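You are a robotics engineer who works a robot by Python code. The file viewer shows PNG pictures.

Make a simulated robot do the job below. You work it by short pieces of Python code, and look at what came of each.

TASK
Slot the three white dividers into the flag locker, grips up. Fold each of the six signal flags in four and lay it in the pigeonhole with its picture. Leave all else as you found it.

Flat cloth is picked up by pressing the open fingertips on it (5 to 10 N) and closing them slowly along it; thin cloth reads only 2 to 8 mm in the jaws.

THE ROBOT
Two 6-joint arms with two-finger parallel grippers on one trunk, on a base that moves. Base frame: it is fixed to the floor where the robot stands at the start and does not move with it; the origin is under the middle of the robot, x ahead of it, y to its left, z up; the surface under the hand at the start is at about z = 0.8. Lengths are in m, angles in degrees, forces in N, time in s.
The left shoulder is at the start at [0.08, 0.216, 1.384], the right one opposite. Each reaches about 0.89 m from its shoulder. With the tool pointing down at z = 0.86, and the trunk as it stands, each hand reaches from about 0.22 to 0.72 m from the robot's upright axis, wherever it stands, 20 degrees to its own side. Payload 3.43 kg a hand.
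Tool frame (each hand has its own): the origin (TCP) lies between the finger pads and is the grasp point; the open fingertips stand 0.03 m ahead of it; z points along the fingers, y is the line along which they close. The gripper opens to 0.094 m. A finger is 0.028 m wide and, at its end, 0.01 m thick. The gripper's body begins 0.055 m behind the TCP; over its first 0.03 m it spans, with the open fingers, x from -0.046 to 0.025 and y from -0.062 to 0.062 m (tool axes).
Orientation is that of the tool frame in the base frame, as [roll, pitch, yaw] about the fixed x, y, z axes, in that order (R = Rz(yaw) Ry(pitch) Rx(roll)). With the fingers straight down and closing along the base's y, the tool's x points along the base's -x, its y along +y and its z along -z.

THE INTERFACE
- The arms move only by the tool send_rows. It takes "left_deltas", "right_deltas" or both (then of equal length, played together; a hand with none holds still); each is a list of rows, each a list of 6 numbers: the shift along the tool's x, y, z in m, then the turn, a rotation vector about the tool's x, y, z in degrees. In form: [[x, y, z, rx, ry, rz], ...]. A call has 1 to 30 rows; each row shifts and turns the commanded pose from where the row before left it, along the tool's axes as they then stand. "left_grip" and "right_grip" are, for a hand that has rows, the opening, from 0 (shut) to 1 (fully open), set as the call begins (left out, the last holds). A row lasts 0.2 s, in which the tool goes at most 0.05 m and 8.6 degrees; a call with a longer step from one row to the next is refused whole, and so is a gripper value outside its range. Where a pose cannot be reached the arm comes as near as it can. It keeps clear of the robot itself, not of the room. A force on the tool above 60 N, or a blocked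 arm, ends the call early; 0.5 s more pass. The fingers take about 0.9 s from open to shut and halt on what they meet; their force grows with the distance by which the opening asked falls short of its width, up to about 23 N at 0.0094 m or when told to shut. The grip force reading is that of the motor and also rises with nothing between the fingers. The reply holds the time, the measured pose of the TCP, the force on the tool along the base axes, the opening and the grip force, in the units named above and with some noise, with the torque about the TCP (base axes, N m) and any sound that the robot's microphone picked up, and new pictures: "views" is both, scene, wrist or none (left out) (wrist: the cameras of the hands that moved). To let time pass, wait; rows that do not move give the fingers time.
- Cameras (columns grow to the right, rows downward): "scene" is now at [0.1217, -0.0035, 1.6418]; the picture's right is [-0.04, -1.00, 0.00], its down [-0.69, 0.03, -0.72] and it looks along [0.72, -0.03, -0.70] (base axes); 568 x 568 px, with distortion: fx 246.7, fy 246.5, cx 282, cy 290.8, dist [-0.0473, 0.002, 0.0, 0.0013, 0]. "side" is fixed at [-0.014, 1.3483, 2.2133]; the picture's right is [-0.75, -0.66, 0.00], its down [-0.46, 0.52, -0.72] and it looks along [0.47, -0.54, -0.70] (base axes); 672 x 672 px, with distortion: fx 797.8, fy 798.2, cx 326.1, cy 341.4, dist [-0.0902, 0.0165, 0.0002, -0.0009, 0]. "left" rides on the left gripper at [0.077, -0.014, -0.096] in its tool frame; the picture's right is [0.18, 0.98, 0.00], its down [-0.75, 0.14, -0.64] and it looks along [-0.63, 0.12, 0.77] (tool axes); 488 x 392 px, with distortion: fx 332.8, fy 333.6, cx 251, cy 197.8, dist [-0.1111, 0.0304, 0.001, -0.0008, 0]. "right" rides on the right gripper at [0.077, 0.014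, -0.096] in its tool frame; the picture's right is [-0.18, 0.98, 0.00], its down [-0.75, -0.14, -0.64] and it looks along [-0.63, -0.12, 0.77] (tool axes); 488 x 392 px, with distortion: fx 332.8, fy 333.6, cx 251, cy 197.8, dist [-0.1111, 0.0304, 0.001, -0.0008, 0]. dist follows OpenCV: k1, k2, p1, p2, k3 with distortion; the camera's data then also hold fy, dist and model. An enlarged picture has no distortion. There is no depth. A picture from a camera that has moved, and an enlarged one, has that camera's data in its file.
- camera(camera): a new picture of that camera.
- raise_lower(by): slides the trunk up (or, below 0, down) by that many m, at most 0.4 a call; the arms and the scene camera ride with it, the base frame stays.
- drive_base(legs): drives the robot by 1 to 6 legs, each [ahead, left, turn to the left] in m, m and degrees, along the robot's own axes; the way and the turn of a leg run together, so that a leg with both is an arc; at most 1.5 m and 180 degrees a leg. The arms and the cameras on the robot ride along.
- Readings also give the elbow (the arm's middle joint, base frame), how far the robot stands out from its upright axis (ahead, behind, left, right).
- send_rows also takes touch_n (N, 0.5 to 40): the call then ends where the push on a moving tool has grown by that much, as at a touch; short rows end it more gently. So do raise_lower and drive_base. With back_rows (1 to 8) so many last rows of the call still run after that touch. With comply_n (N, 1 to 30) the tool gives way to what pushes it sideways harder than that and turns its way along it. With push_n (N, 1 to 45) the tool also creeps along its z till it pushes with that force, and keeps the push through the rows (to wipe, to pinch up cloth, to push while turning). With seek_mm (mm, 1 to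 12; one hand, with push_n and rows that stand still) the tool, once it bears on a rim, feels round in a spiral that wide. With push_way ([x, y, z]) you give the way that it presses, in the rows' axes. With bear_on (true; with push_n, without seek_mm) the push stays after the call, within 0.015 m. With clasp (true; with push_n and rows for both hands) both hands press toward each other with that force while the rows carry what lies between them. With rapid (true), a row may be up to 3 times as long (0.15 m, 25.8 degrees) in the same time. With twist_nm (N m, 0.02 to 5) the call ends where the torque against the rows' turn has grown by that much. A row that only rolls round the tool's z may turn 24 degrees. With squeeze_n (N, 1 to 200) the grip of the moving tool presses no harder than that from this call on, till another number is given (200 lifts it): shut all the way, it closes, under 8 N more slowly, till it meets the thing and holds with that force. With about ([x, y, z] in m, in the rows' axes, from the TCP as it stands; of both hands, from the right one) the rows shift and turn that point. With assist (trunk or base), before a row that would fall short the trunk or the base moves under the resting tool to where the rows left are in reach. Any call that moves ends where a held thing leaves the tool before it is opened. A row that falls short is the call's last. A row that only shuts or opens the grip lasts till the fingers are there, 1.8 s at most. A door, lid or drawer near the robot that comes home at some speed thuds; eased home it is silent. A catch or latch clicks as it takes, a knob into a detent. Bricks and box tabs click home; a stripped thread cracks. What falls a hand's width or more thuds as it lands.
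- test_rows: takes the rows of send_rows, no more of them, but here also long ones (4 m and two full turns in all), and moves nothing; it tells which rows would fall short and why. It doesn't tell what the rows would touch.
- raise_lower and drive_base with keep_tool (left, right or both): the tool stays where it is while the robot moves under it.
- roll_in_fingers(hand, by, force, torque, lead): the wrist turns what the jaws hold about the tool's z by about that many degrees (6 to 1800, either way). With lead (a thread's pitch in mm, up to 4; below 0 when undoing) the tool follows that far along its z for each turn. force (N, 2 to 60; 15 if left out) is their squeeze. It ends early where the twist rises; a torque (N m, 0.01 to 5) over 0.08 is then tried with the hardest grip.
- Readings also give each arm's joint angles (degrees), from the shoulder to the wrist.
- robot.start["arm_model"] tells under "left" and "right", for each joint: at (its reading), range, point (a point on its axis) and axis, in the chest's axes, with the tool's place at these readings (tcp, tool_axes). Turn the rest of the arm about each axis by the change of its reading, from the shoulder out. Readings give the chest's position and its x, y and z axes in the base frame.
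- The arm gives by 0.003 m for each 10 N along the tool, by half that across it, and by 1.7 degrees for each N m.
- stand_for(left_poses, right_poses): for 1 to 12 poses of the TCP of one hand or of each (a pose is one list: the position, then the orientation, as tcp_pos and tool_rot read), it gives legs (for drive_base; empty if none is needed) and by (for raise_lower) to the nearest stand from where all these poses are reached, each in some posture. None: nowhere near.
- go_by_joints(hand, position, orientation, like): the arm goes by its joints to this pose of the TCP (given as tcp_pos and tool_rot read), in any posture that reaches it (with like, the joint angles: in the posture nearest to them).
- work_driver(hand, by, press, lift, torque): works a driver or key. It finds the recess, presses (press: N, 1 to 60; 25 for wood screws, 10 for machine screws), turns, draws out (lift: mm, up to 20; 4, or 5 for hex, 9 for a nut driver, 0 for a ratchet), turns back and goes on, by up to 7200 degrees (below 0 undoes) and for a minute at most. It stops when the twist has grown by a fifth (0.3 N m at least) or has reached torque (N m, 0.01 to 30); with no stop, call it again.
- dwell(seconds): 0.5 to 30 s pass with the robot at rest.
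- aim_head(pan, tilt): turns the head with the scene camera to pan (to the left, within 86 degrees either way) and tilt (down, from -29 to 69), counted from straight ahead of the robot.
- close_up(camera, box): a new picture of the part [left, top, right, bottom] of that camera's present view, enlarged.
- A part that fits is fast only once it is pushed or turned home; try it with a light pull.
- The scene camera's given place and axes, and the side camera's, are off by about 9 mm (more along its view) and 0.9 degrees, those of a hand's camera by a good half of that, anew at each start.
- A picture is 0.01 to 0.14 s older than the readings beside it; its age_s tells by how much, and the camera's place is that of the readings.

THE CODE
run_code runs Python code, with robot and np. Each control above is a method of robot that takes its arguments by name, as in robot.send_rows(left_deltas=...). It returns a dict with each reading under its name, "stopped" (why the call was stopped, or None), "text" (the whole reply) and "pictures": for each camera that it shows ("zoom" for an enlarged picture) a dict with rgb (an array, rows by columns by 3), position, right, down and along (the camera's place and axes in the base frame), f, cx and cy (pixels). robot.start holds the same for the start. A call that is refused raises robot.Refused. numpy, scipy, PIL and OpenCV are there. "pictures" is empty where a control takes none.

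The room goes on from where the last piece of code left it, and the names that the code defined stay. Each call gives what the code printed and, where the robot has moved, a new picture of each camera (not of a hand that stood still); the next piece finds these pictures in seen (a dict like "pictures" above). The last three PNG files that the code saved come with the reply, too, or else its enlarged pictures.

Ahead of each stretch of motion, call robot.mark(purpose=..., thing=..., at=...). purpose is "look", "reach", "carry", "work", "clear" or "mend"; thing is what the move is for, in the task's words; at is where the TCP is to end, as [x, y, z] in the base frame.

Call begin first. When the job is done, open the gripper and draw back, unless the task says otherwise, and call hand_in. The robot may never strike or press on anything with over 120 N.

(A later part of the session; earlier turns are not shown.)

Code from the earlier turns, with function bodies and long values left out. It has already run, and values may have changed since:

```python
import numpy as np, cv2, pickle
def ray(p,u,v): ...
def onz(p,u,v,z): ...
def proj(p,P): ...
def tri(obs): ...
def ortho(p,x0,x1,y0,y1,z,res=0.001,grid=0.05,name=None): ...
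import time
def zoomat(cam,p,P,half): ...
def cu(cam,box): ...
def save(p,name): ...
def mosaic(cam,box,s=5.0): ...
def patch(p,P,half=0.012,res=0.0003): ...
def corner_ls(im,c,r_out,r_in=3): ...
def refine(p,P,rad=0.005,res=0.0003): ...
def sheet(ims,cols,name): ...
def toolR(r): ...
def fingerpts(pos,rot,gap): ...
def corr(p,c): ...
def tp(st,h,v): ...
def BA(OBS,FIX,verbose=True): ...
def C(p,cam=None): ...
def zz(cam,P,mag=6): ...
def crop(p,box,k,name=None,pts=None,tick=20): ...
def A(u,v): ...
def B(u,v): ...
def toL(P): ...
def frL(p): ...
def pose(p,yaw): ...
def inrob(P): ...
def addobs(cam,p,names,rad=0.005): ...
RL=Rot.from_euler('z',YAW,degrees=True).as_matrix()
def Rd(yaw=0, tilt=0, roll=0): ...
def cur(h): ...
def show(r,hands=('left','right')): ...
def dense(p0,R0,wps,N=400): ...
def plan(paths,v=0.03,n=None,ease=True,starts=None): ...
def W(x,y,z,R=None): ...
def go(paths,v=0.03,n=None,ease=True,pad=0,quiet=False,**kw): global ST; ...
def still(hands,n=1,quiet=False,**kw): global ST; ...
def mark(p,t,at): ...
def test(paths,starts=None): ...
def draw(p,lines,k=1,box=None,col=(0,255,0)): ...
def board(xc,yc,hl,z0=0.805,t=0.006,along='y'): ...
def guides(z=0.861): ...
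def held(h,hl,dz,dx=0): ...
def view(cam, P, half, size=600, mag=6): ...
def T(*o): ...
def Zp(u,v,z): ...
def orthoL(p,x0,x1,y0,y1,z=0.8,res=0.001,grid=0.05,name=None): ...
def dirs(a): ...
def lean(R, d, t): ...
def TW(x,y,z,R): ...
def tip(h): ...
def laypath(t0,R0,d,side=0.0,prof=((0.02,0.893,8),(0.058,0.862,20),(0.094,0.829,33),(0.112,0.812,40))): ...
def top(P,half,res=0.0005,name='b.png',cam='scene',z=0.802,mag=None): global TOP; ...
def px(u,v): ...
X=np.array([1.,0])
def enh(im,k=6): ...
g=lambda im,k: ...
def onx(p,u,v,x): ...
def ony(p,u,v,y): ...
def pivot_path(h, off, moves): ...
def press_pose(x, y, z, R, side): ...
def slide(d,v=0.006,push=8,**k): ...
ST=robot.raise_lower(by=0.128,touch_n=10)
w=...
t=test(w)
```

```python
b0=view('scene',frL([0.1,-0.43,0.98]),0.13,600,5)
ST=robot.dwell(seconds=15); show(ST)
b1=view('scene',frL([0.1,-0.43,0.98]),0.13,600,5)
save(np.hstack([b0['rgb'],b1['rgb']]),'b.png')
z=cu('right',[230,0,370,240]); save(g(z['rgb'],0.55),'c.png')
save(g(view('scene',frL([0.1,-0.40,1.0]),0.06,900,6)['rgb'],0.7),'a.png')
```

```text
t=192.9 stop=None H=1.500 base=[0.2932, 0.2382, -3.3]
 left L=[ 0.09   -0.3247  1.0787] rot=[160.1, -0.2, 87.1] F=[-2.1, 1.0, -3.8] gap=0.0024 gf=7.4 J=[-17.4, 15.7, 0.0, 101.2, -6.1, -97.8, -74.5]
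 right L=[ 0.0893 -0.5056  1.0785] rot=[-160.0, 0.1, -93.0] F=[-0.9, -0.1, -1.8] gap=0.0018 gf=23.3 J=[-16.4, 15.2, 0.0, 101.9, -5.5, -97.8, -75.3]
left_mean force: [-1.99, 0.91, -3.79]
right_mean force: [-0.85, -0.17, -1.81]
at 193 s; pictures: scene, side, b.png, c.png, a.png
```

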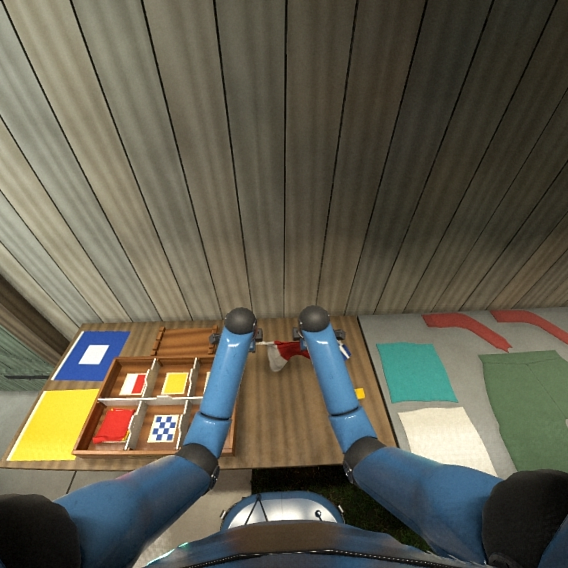

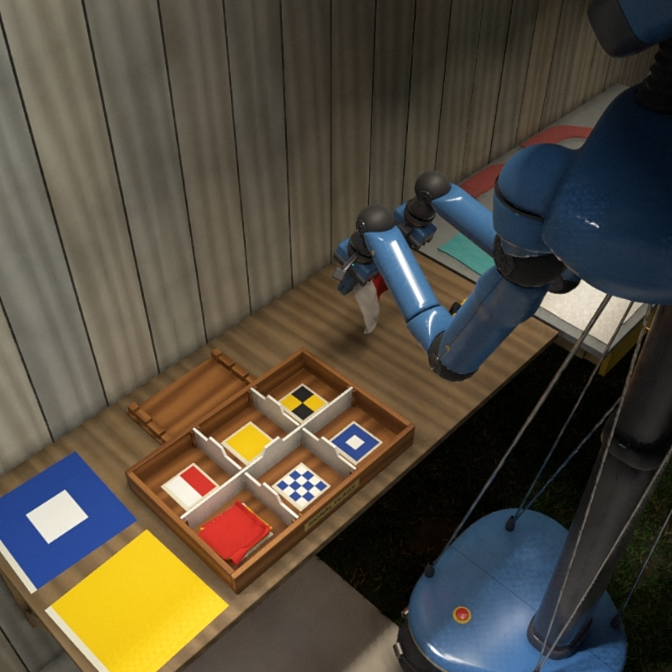

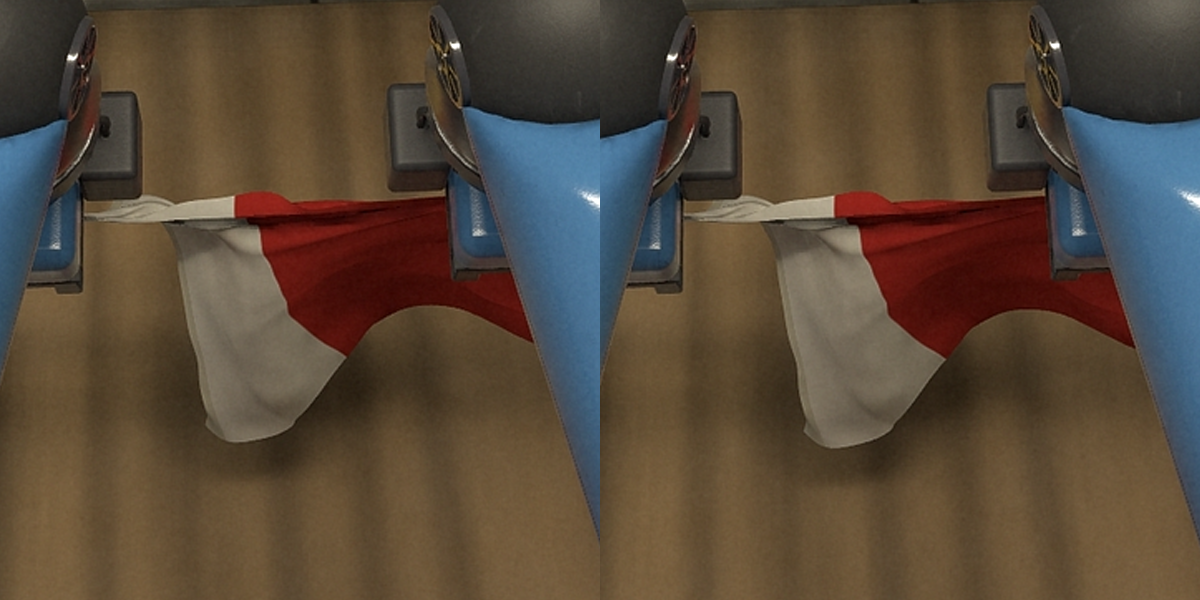

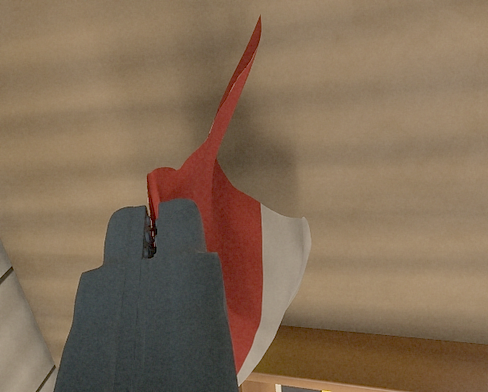

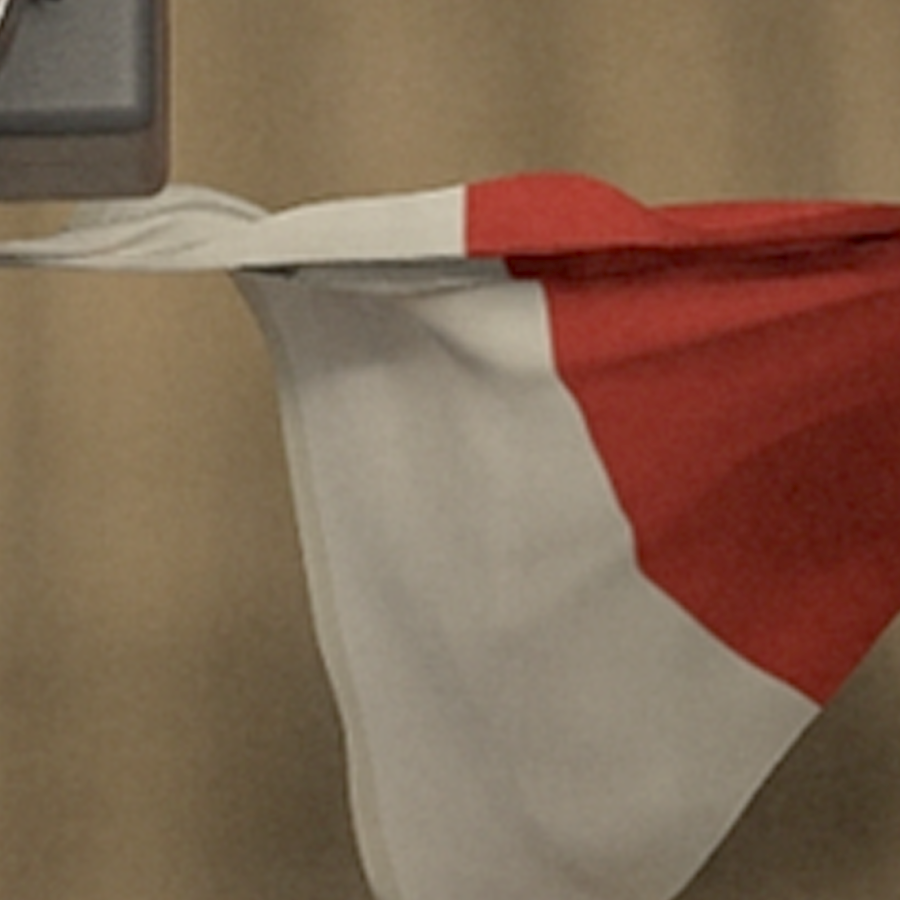

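```python
ims=[b1['rgb']]
for i in range(2):
    t0=time.time(); ST=robot.dwell(seconds=30); print(time.time()-t0)
    ims.append(view('scene',frL([0.1,-0.43,0.98]),0.13,600,5)['rgb'])
save(np.hstack([im[150:560,60:560] for im in ims]),'b.png')
```

```text
64.08617687225342
60.150930643081665
at 253 s; pictures: scene, side, b.png
```

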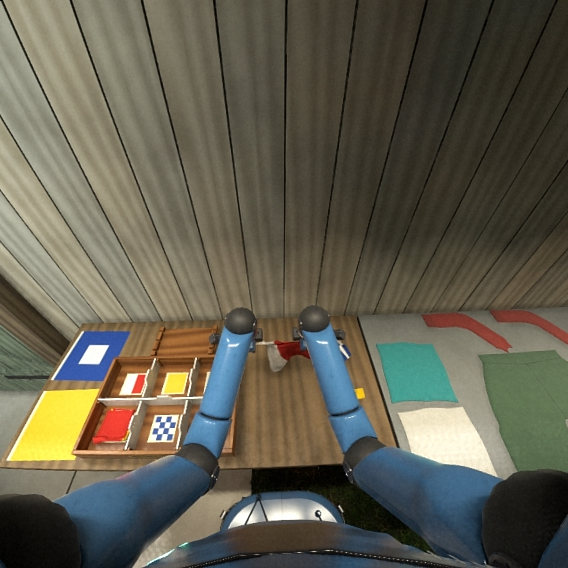

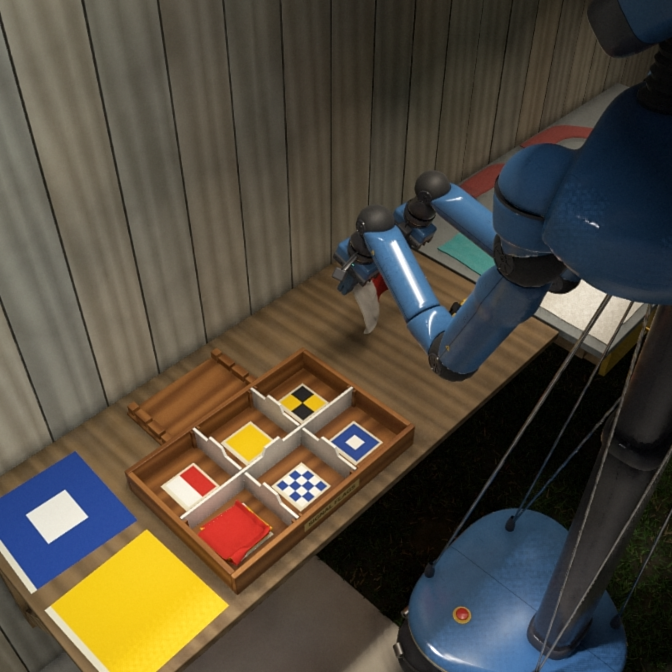

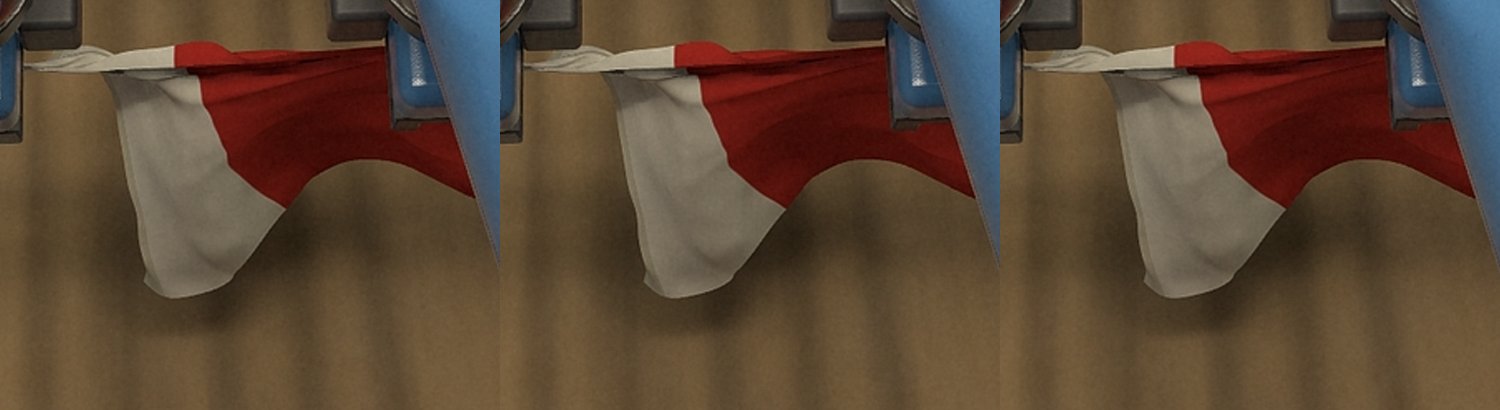

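```python
mark('mend','red and white signal flag',[0.09,-0.30,1.08])
ims=[]
def shift(d,v=0.008,**k):
    return go({h:[(cur(h)[0]+RL@np.array(x,float),None)] for h,x in d.items()},v=v,**k)
for i in range(2):
    shift({'left':(0,0.011,0),'right':(0,-0.011,0)},v=0.004,pad=3,touch_n=12)
    ims.append(view('scene',frL([0.1,-0.42,0.98]),0.14,700,5)['rgb'])
    if ST['stopped']: break
save(np.hstack([im[150:620] for im in ims]),'b.png')
```

```text
t=254.6 stop=None H=1.500 base=[0.2932, 0.2382, -3.3]
 left L=[ 0.09   -0.3146  1.0787] rot=[160.1, -0.1, 87.0] F=[-1.7, -0.6, -2.2] gap=0.0024 gf=8.4 J=[-16.0, 15.2, 0.0, 101.9, -5.5, -97.9, -75.7]
 right L=[ 0.0891 -0.5153  1.0787] rot=[-160.1, 0.2, -92.9] F=[2.1, 2.9, 0.7] gap=0.0018 gf=23.3 J=[-15.1, 14.8, 0.0, 102.6, -4.9, -97.9, -76.5]
left_mean force: [-1.67, -0.62, -2.17]
right_mean force: [2.14, 3.43, 0.58]
left joints allow a turn about the tool's z of: [90.0, -240.0]
right joints allow a turn about the tool's z of: [240.0, -90.0]
t=256.6 stop=None H=1.500 base=[0.2932, 0.2382, -3.3]
 left L=[ 0.0902 -0.305   1.0788] rot=[160.0, 0.1, 86.8] F=[-1.5, -6.0, -2.2] gap=0.0024 gf=7.9 J=[-14.6, 14.9, 0.0, 102.4, -4.8, -97.8, -77.0]
 right L=[ 0.0895 -0.5258  1.0788] rot=[-160.0, 0.5, -92.8] F=[2.7, 6.8, 0.7] gap=0.0018 gf=23.2 J=[-13.6, 14.4, 0.0, 103.1, -4.1, -97.9, -77.9]
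left_mean force: [-1.57, -6.12, -2.2]
right_mean force: [2.79, 6.88, 0.56]
left joints allow a turn about the tool's z of: [90.0, -250.0]
right joints allow a turn about the tool's z of: [250.0, -90.0]
at 257 s; pictures: scene, right, left, side, b.png
```

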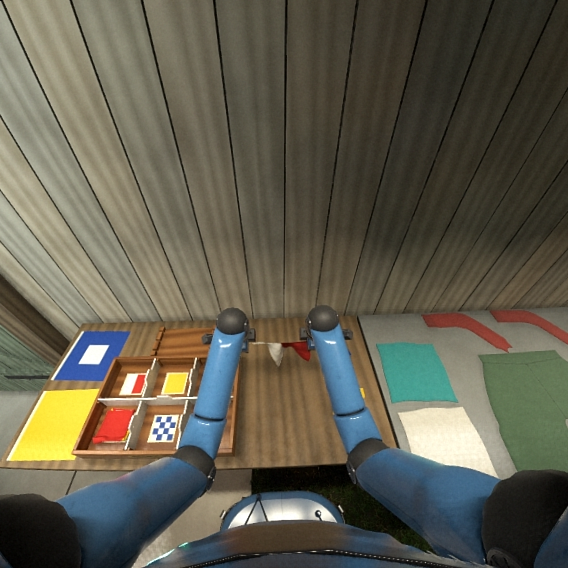

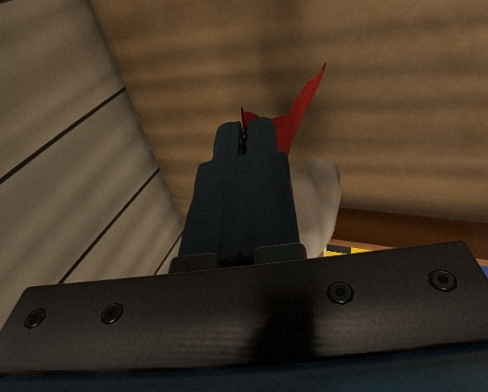

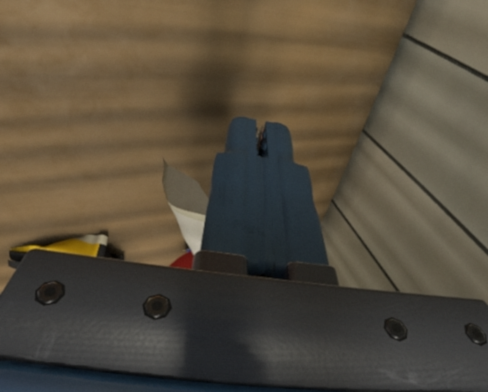

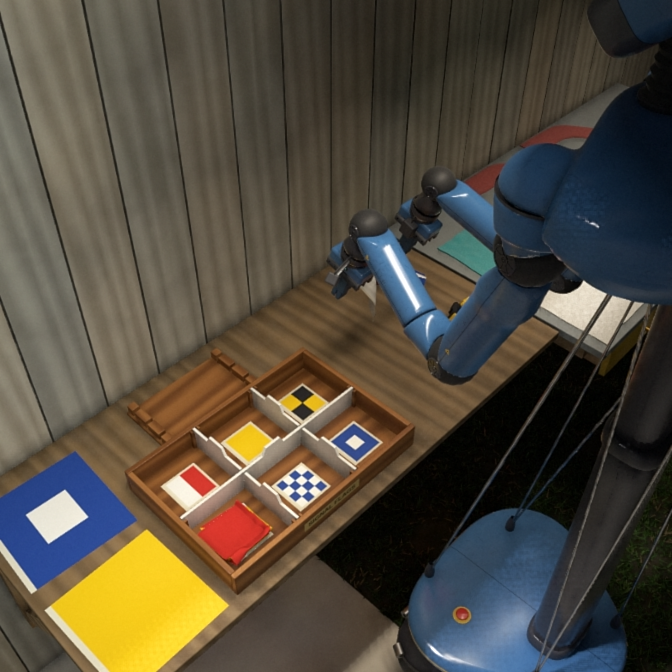

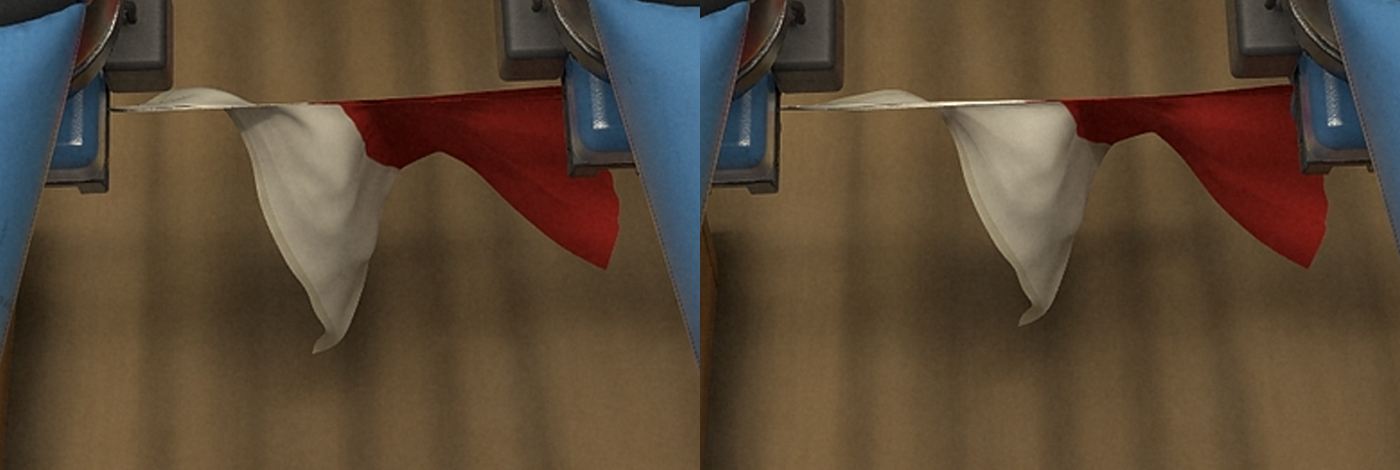

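```python
vs=view('scene',frL([0.1,-0.42,0.98]),0.14,700,5); zl=C(seen['left'],'left'); zr=C(seen['right'],'right')
P,r=tri([(vs,319,476),(zl,164,160)]); print('white tip',toL(P),r)
P,r=tri([(vs,608,419),(zr,325,63)]); print('red corner',toL(P),r)
print(tip('left'),tip('right'))
save(g(view('scene',frL([0.1,-0.42,1.01]),0.085,1000,6)['rgb'],0.7),'a.png')
save(np.hstack([g(cu('right',[220,40,380,280])['rgb'],0.55),g(cu('left',[120,110,300,280])['rgb'],0.7)]),'c.png')
save(view('side',frL([0.1,-0.4,0.98]),0.1,700,6),'b.png')
```

```text
white tip [ 0.0822 -0.4067  0.9148] [0.0019, 0.0019]
red corner [ 0.087  -0.5244  0.9421] [0.0009, 0.0009]
[ 0.1005 -0.305   1.0506] [ 0.0998 -0.5255  1.0506]
at 257 s; pictures: a.png, c.png, b.png
```

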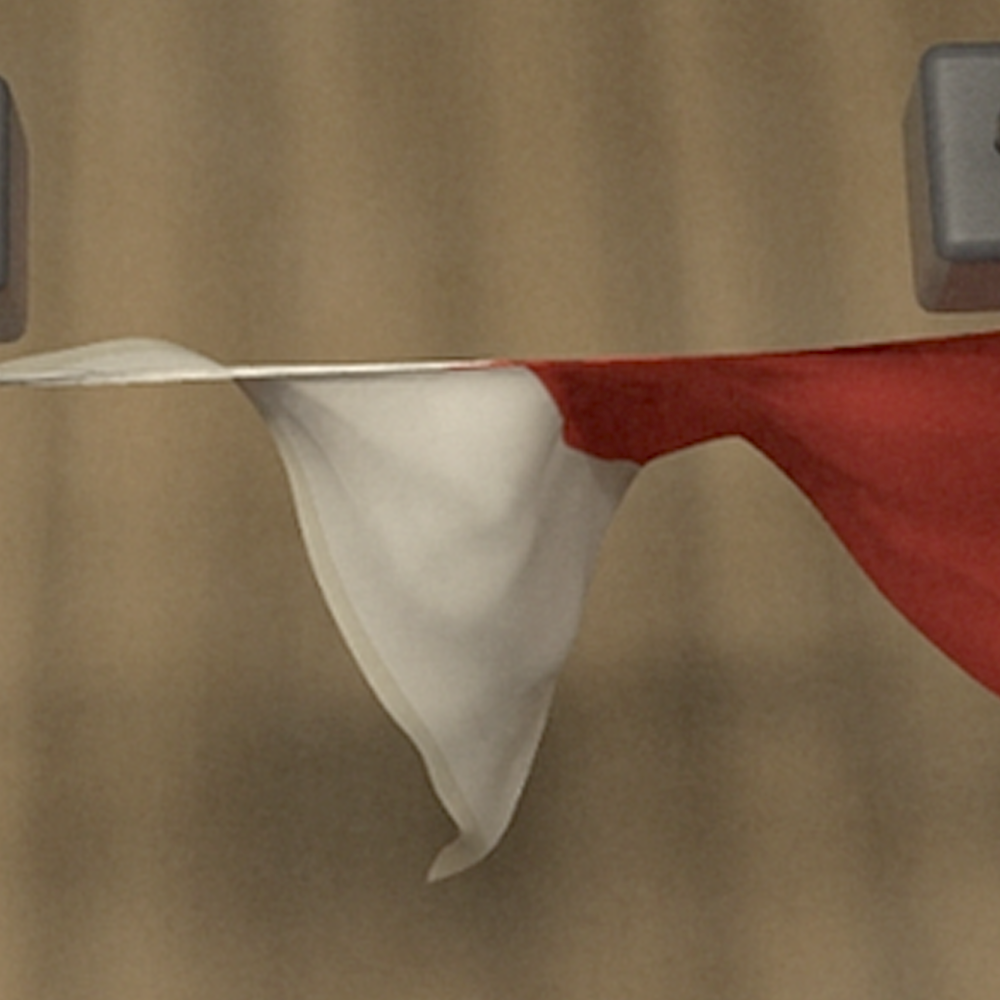

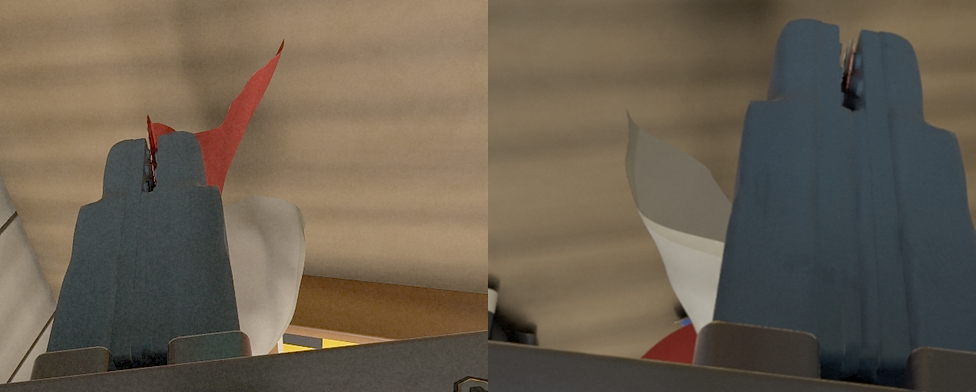

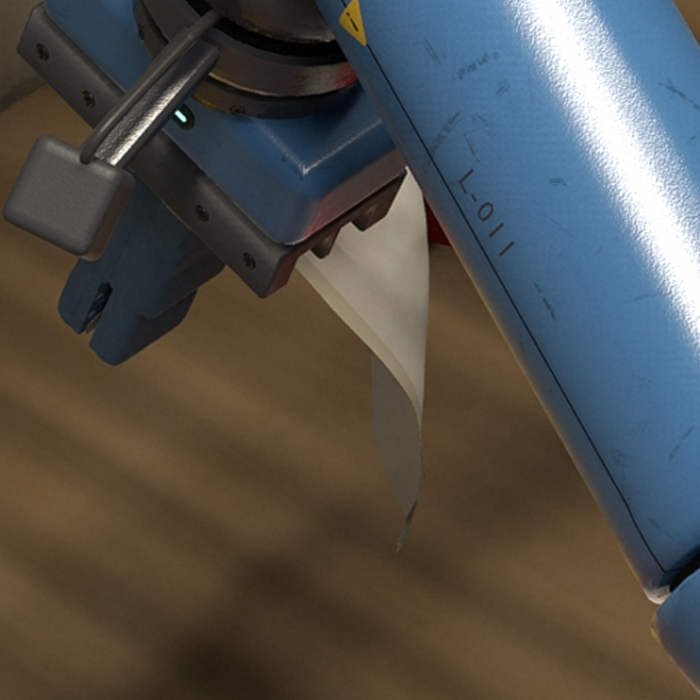

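```python
shift({'left':(0,-0.03,0),'right':(0,0.03,0)},v=0.008,pad=4)
save(g(view('scene',frL([0.1,-0.42,0.99]),0.12,900,5)['rgb'],0.7),'a.png')
save(view('side',frL([0.1,-0.4,0.98]),0.12,700,6),'b.png')
```

```text
t=258.6 stop=None H=1.500 base=[0.2932, 0.2382, -3.3]
 left L=[ 0.0894 -0.3328  1.0783] rot=[160.1, -0.2, 87.0] F=[-0.6, 1.3, -1.1] gap=0.0024 gf=7.9 J=[-18.4, 16.0, 0.0, 100.7, -6.5, -97.7, -73.5]
 right L=[ 0.089  -0.4973  1.0783] rot=[-160.0, 0.0, -93.0] F=[2.0, -0.5, 1.4] gap=0.0018 gf=22.8 J=[-17.5, 15.5, 0.0, 101.4, -5.9, -97.8, -74.3]
left_mean force: [-0.68, 1.28, -1.07]
right_mean force: [1.63, -0.49, 1.26]
left joints allow a turn about the tool's z of: [90.0, -240.0]
right joints allow a turn about the tool's z of: [240.0, -90.0]
at 259 s; pictures: scene, right, left, side, a.png, b.png
```

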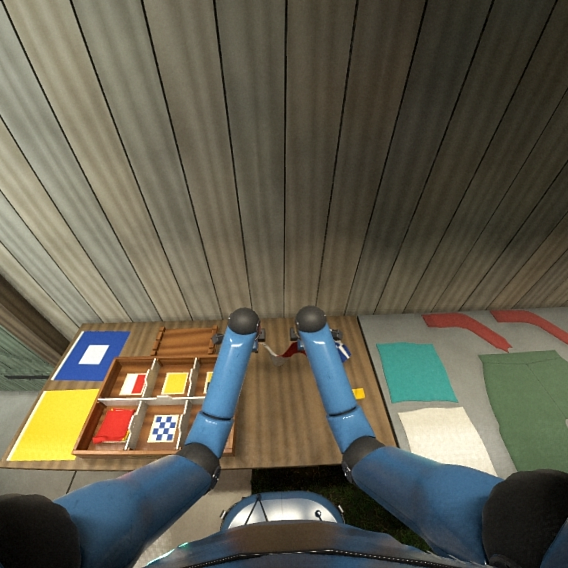

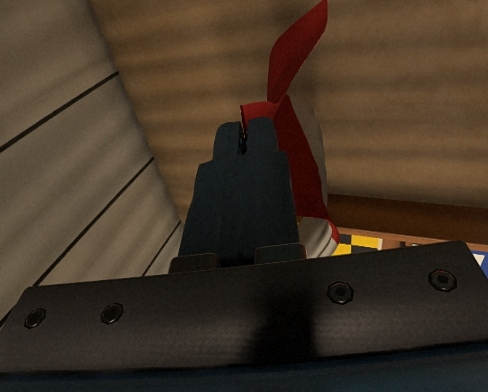

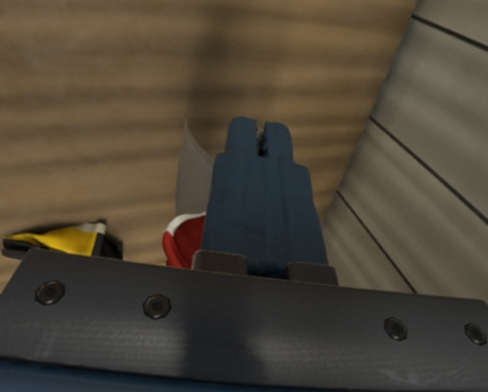

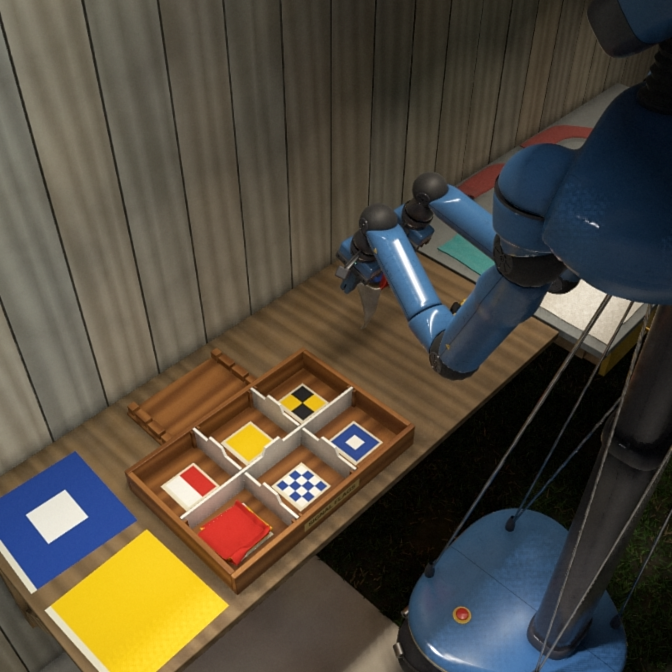

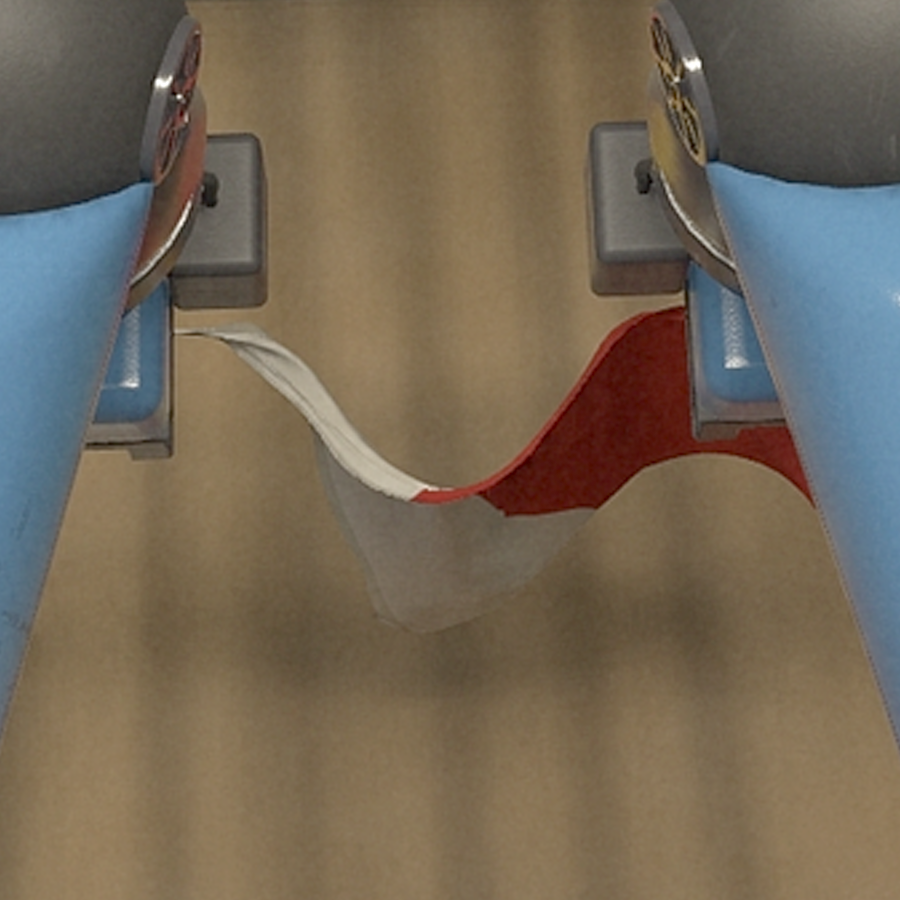

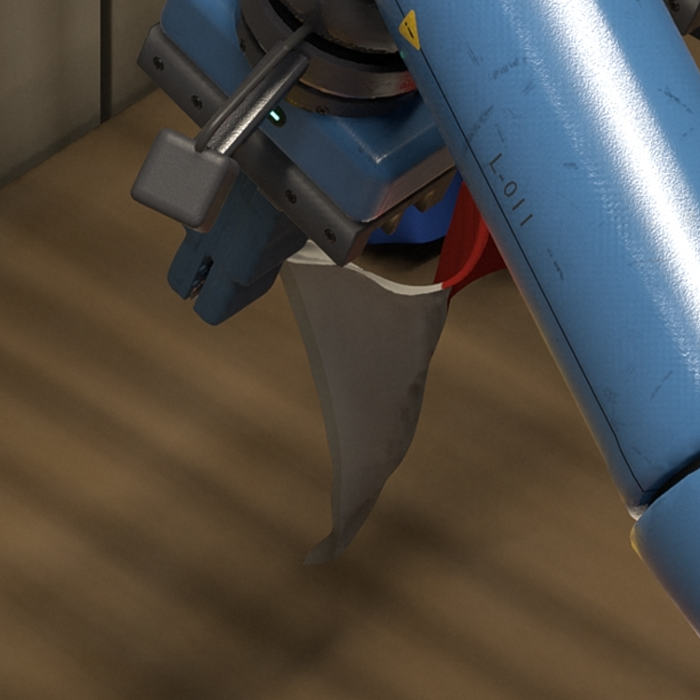

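```python
mark('mend','red and white signal flag',[-0.08,-0.33,0.835])
def both(prof,yl,yr,Rl,Rr):
    return {'left':[TW(x,yl,z,lean(Rl,X,t)) for x,z,t in prof],'right':[TW(x,yr,z,lean(Rr,X,t)) for x,z,t in prof]}
w=both([(0.11,1.0,20),(0.095,0.935,20),(0.04,0.88,25),(-0.02,0.835,32),(-0.06,0.811,36)],-0.325,-0.53,Rd(-90),Rd(90))
t=test(w)
if 'short' not in t['text']:
    go(w,v=0.022)
    still(['left','right'],1,quiet=True,left_grip=0.16,right_grip=0.16)
    w={}
    for h in('left','right'):
        p,R=cur(h); w[h]=[(p-0.03*R[:,2]+RL@np.array([-0.004,0,0]),R),(p-0.05*R[:,2]+np.array([0,0,0.02]),R)]
    go(w,v=0.018)
top([0.0,-0.43],0.16,0.0004,'b.png');
save(view('side',frL([0.0,-0.42,0.81]),0.16,800,4),'a.png')
```

```text
every row is in reach
t=262.6 stop=None H=1.500 base=[0.2932, 0.2382, -3.3]
 left L=[-0.077  -0.325   0.8353] rot=[143.8, 0.0, 86.9] F=[2.0, 1.4, -0.2] gap=0.0024 gf=7.8 J=[-33.3, -14.4, 0.0, 85.3, -28.2, -43.1, -40.8]
 right L=[-0.0771 -0.5291  0.8354] rot=[-144.0, 0.1, -93.5] F=[1.5, -0.6, -0.6] gap=0.0018 gf=22.7 J=[-26.9, -16.5, 0.0, 87.2, -24.5, -40.4, -48.1]
left joints allow a turn about the tool's z of: [130.0, -210.0]
right joints allow a turn about the tool's z of: [220.0, -120.0]
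t=265.0 stop=None H=1.500 base=[0.2932, 0.2382, -3.3]
 left L=[-0.1061 -0.3251  0.896 ] rot=[143.9, 0.0, 86.9] F=[0.8, 1.8, -2.4] gap=0.0154 gf=0.1 J=[-37.5, -21.3, 0.0, 102.1, -26.3, -53.9, -42.0]
 right L=[-0.1071 -0.5292  0.8956] rot=[-144.0, 0.1, -93.4] F=[1.2, -2.3, -1.0] gap=0.0148 gf=0.0 J=[-30.8, -23.8, 0.0, 103.8, -23.1, -50.5, -48.6]
left joints allow a turn about the tool's z of: [130.0, -210.0]
right joints allow a turn about the tool's z of: [220.0, -120.0]
at 265 s; pictures: scene, right, left, side, b.png, a.png
```

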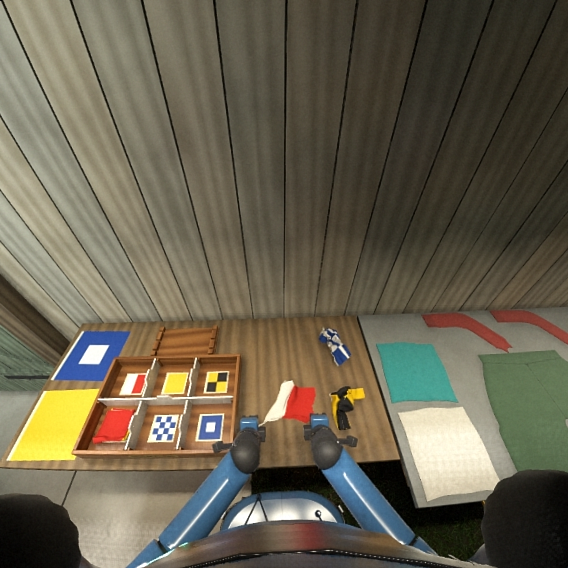

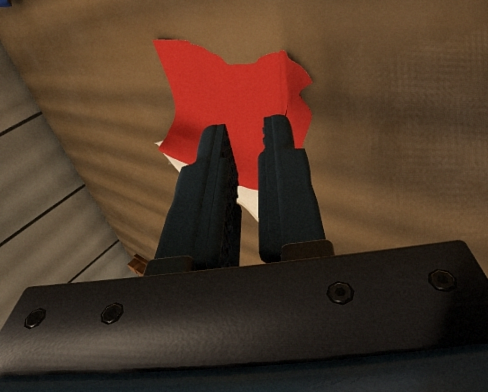

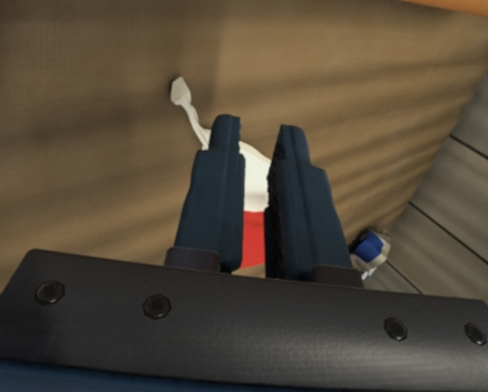

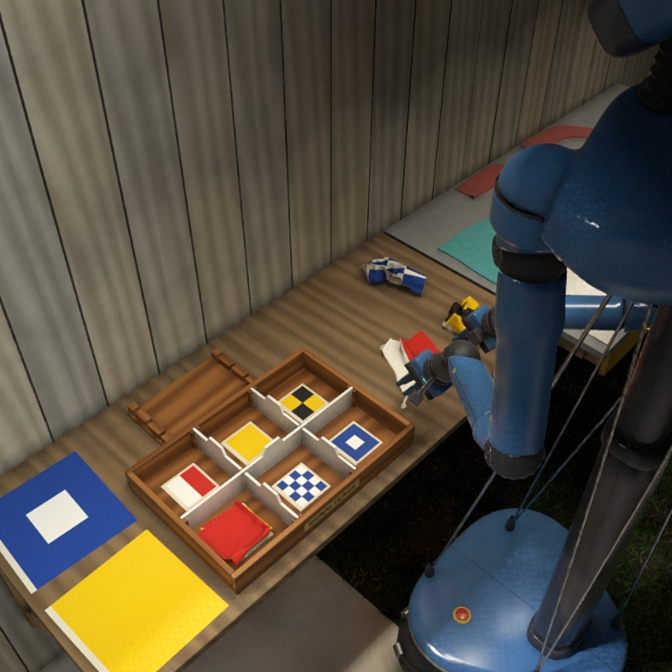

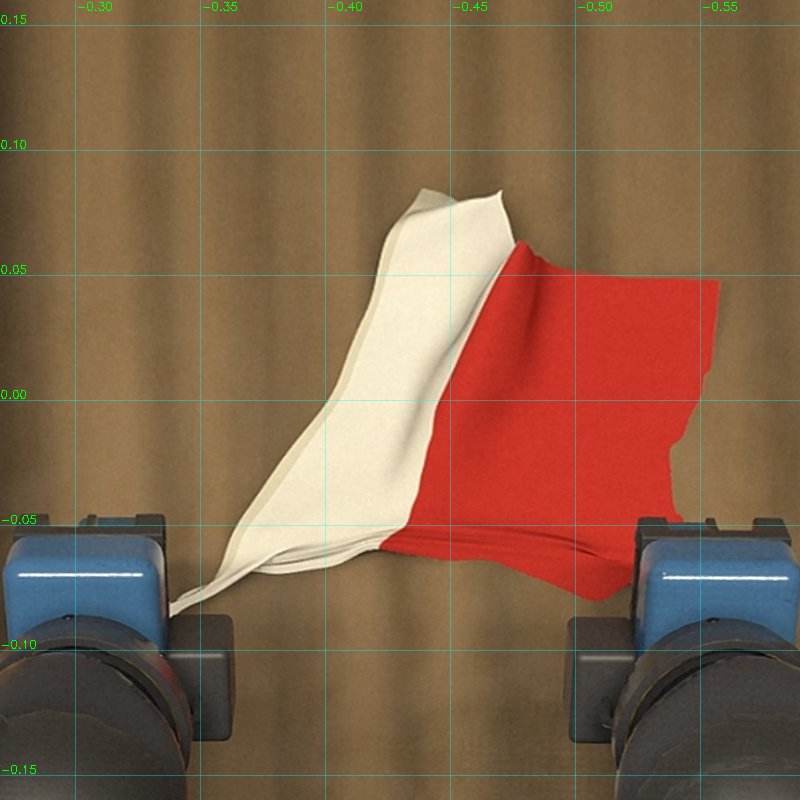

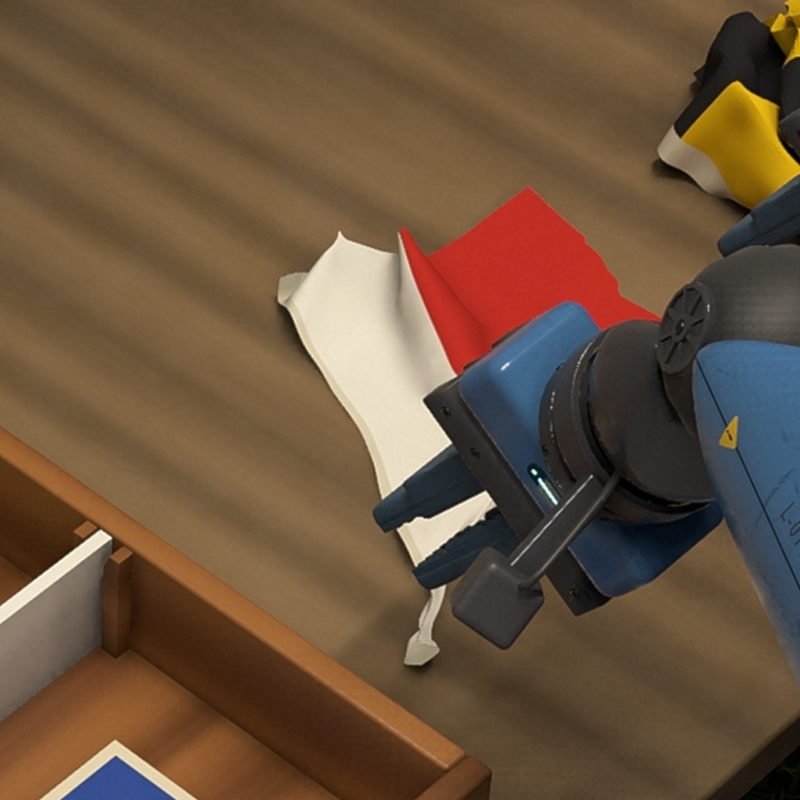

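```python
zr=C(cu('right',[130,10,350,190]),'right'); a=orthoL(zr,-0.11,0.08,-0.59,-0.45,0.802,0.0003,0.02)
vd=view('side',frL([0.07,-0.45,0.805]),0.05,700,6); b=orthoL(vd,0.02,0.11,-0.50,-0.41,0.803,0.0002,0.02)
save(a,'a.png'); save(b,'b.png')
```

```text
at 265 s; pictures: a.png, b.png
```

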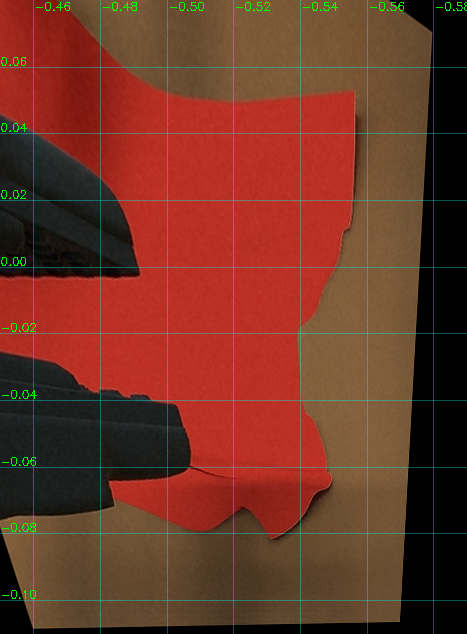

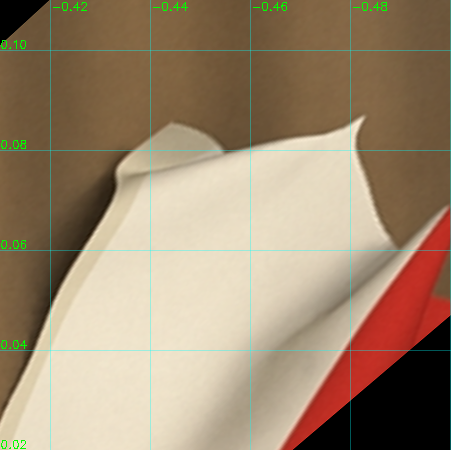

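```python
mark('mend','red and white signal flag',[0.10,-0.385,0.831])
w={'left':[W(-0.02,-0.37,0.93,lean(Rd(-90),X,15)),W(0.073,-0.443,0.92,Rd(-90))],'right':[W(-0.085,-0.531,0.915,lean(Rd(90),X,15)),W(-0.071,-0.531,0.92,Rd(90))]}
t=test(w)
if 'short' not in t['text']:
    go(w,v=0.04,quiet=True,left_grip=0.0,right_grip=0.0)
    ST=robot.raise_lower(by=-0.08)
    go({'left':[W(0.073,-0.443,0.835,Rd(-90))],'right':[W(-0.071,-0.531,0.835,Rd(90))]},v=0.01,quiet=True)
    still(['left','right'],5,push_n=9,quiet=True)
    slide({'left':(0.027,0.058),'right':(-0.024,-0.014)},push=9)
top([0.0,-0.43],0.16,0.0004,'b.png');
save(view('side',frL([0.0,-0.42,0.81]),0.16,800,4),'a.png')
```

```text
every row is in reach
t=273.4 stop=None H=1.421 base=[0.2932, 0.2382, -3.3]
 left L=[ 0.1    -0.3874  0.831 ] rot=[179.8, 0.3, 86.8] F=[-3.2, -3.6, 8.6] gap=0.0000 gf=16.6 J=[-21.0, 32.5, 0.0, 45.9, 0.2, -78.2, -69.2]
 right L=[-0.0941 -0.5441  0.831 ] rot=[-179.4, 0.2, -93.3] F=[4.9, 1.8, 7.3] gap=0.0000 gf=18.2 J=[-15.5, -7.3, 0.0, 100.2, 0.1, -92.3, -74.2]
left joints allow a turn about the tool's z of: [100.0, -240.0]
right joints allow a turn about the tool's z of: [240.0, -90.0]
at 273 s; pictures: scene, right, left, side, b.png, a.png
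```

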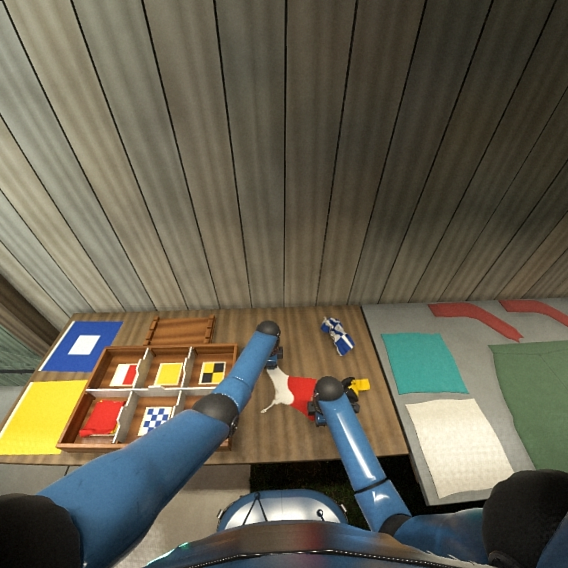

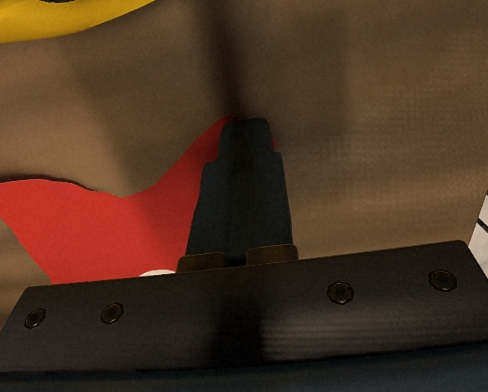

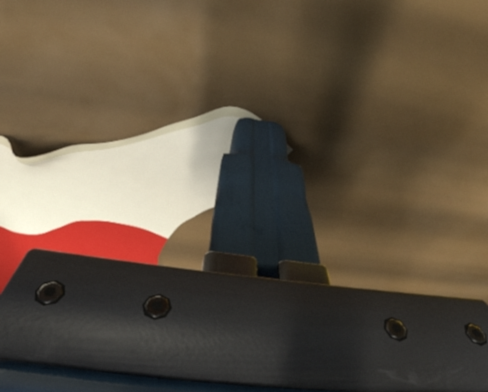

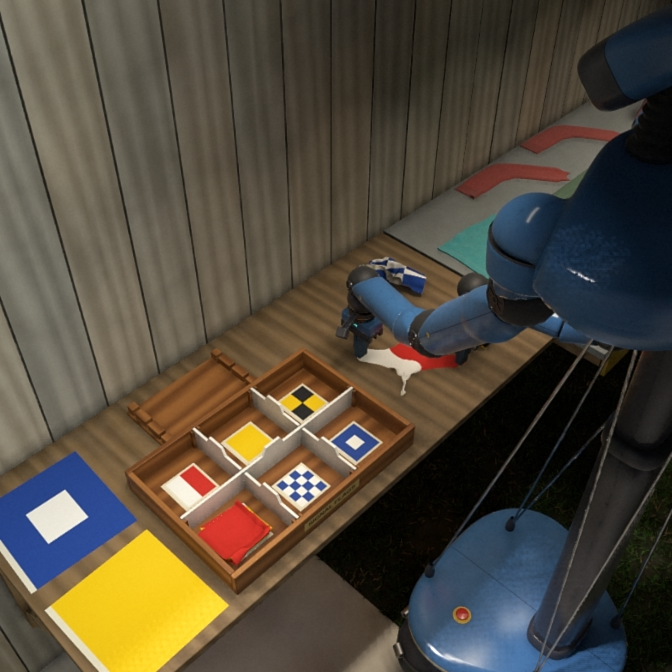

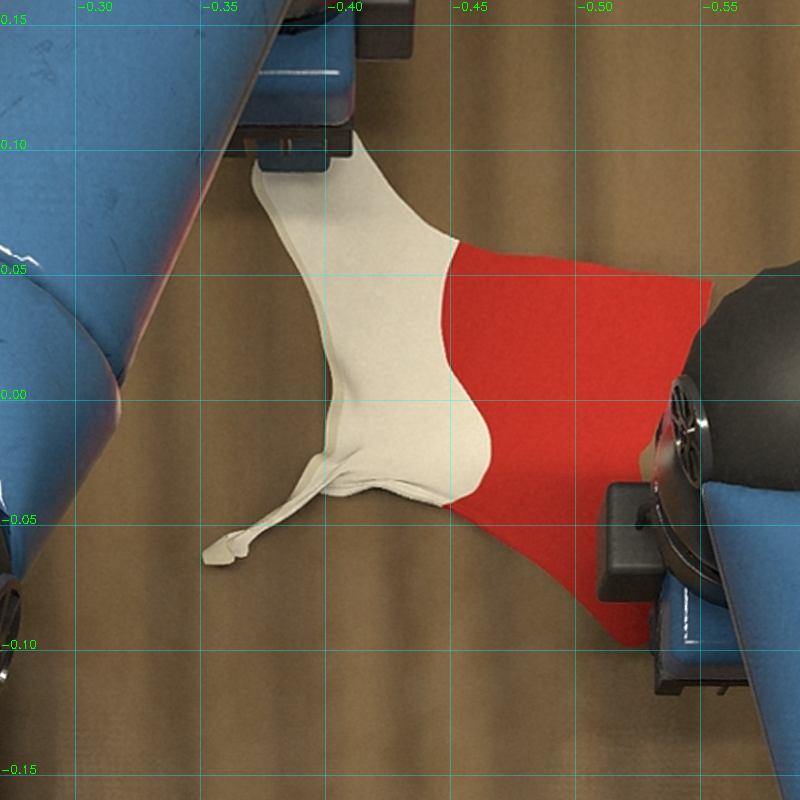

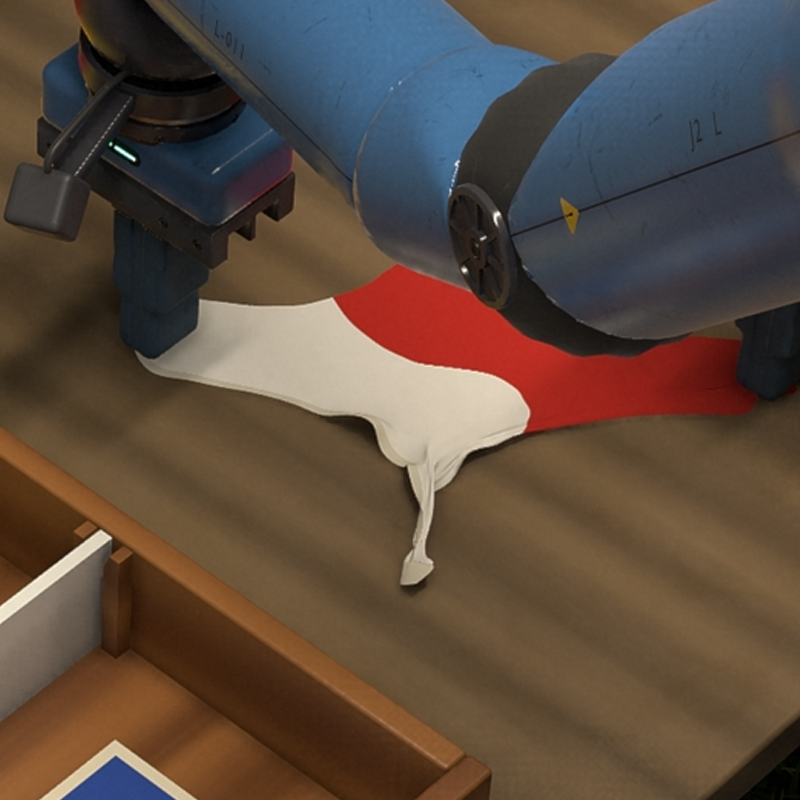

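```python
a=toL(cur('left')[0]); b=toL(cur('right')[0])
mark('mend','red and white signal flag',[a[0],a[1],0.86])
go({'left':[W(a[0]-0.005,a[1]-0.003,0.868)],'right':[W(b[0]+0.005,b[1]+0.003,0.868)]},v=0.015,left_grip=0.45,right_grip=0.45,pad=2)
zl=C(robot.camera(camera='left')['pictures']['left'],'left'); zr=C(robot.camera(camera='right')['pictures']['right'],'right')
A1=orthoL(zl,0.03,0.14,-0.46,-0.34,0.802,0.00025,0.02); A2=orthoL(zr,-0.13,-0.02,-0.59,-0.47,0.802,0.00025,0.02)
save(np.hstack([A1[:440],A2[:440]]),'c.png')
top([0.0,-0.45],0.14,0.0004,'b.png');
save(view('side',frL([0.0,-0.44,0.81]),0.14,800,4.5),'a.png')
```

```text
t=274.6 stop=None H=1.421 base=[0.2932, 0.2382, -3.3]
 left L=[ 0.0944 -0.3878  0.8629] rot=[179.9, -0.1, 86.8] F=[-1.0, 0.7, -0.5] gap=0.0424 gf=0.0 J=[-21.5, 29.2, 0.0, 57.7, -0.1, -86.8, -68.7]
 right L=[-0.0902 -0.5422  0.8635] rot=[179.8, -0.1, -93.3] F=[2.4, 0.3, -2.2] gap=0.0418 gf=0.0 J=[-15.8, -6.5, 0.0, 105.3, 0.0, -99.0, -73.9]
left_mean force: [-1.15, 0.9, -0.31]
right_mean force: [2.34, 0.29, -2.16]
left joints allow a turn about the tool's z of: [100.0, -240.0]
right joints allow a turn about the tool's z of: [240.0, -90.0]
at 275 s; pictures: scene, right, left, side, c.png, b.png, a.png
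```

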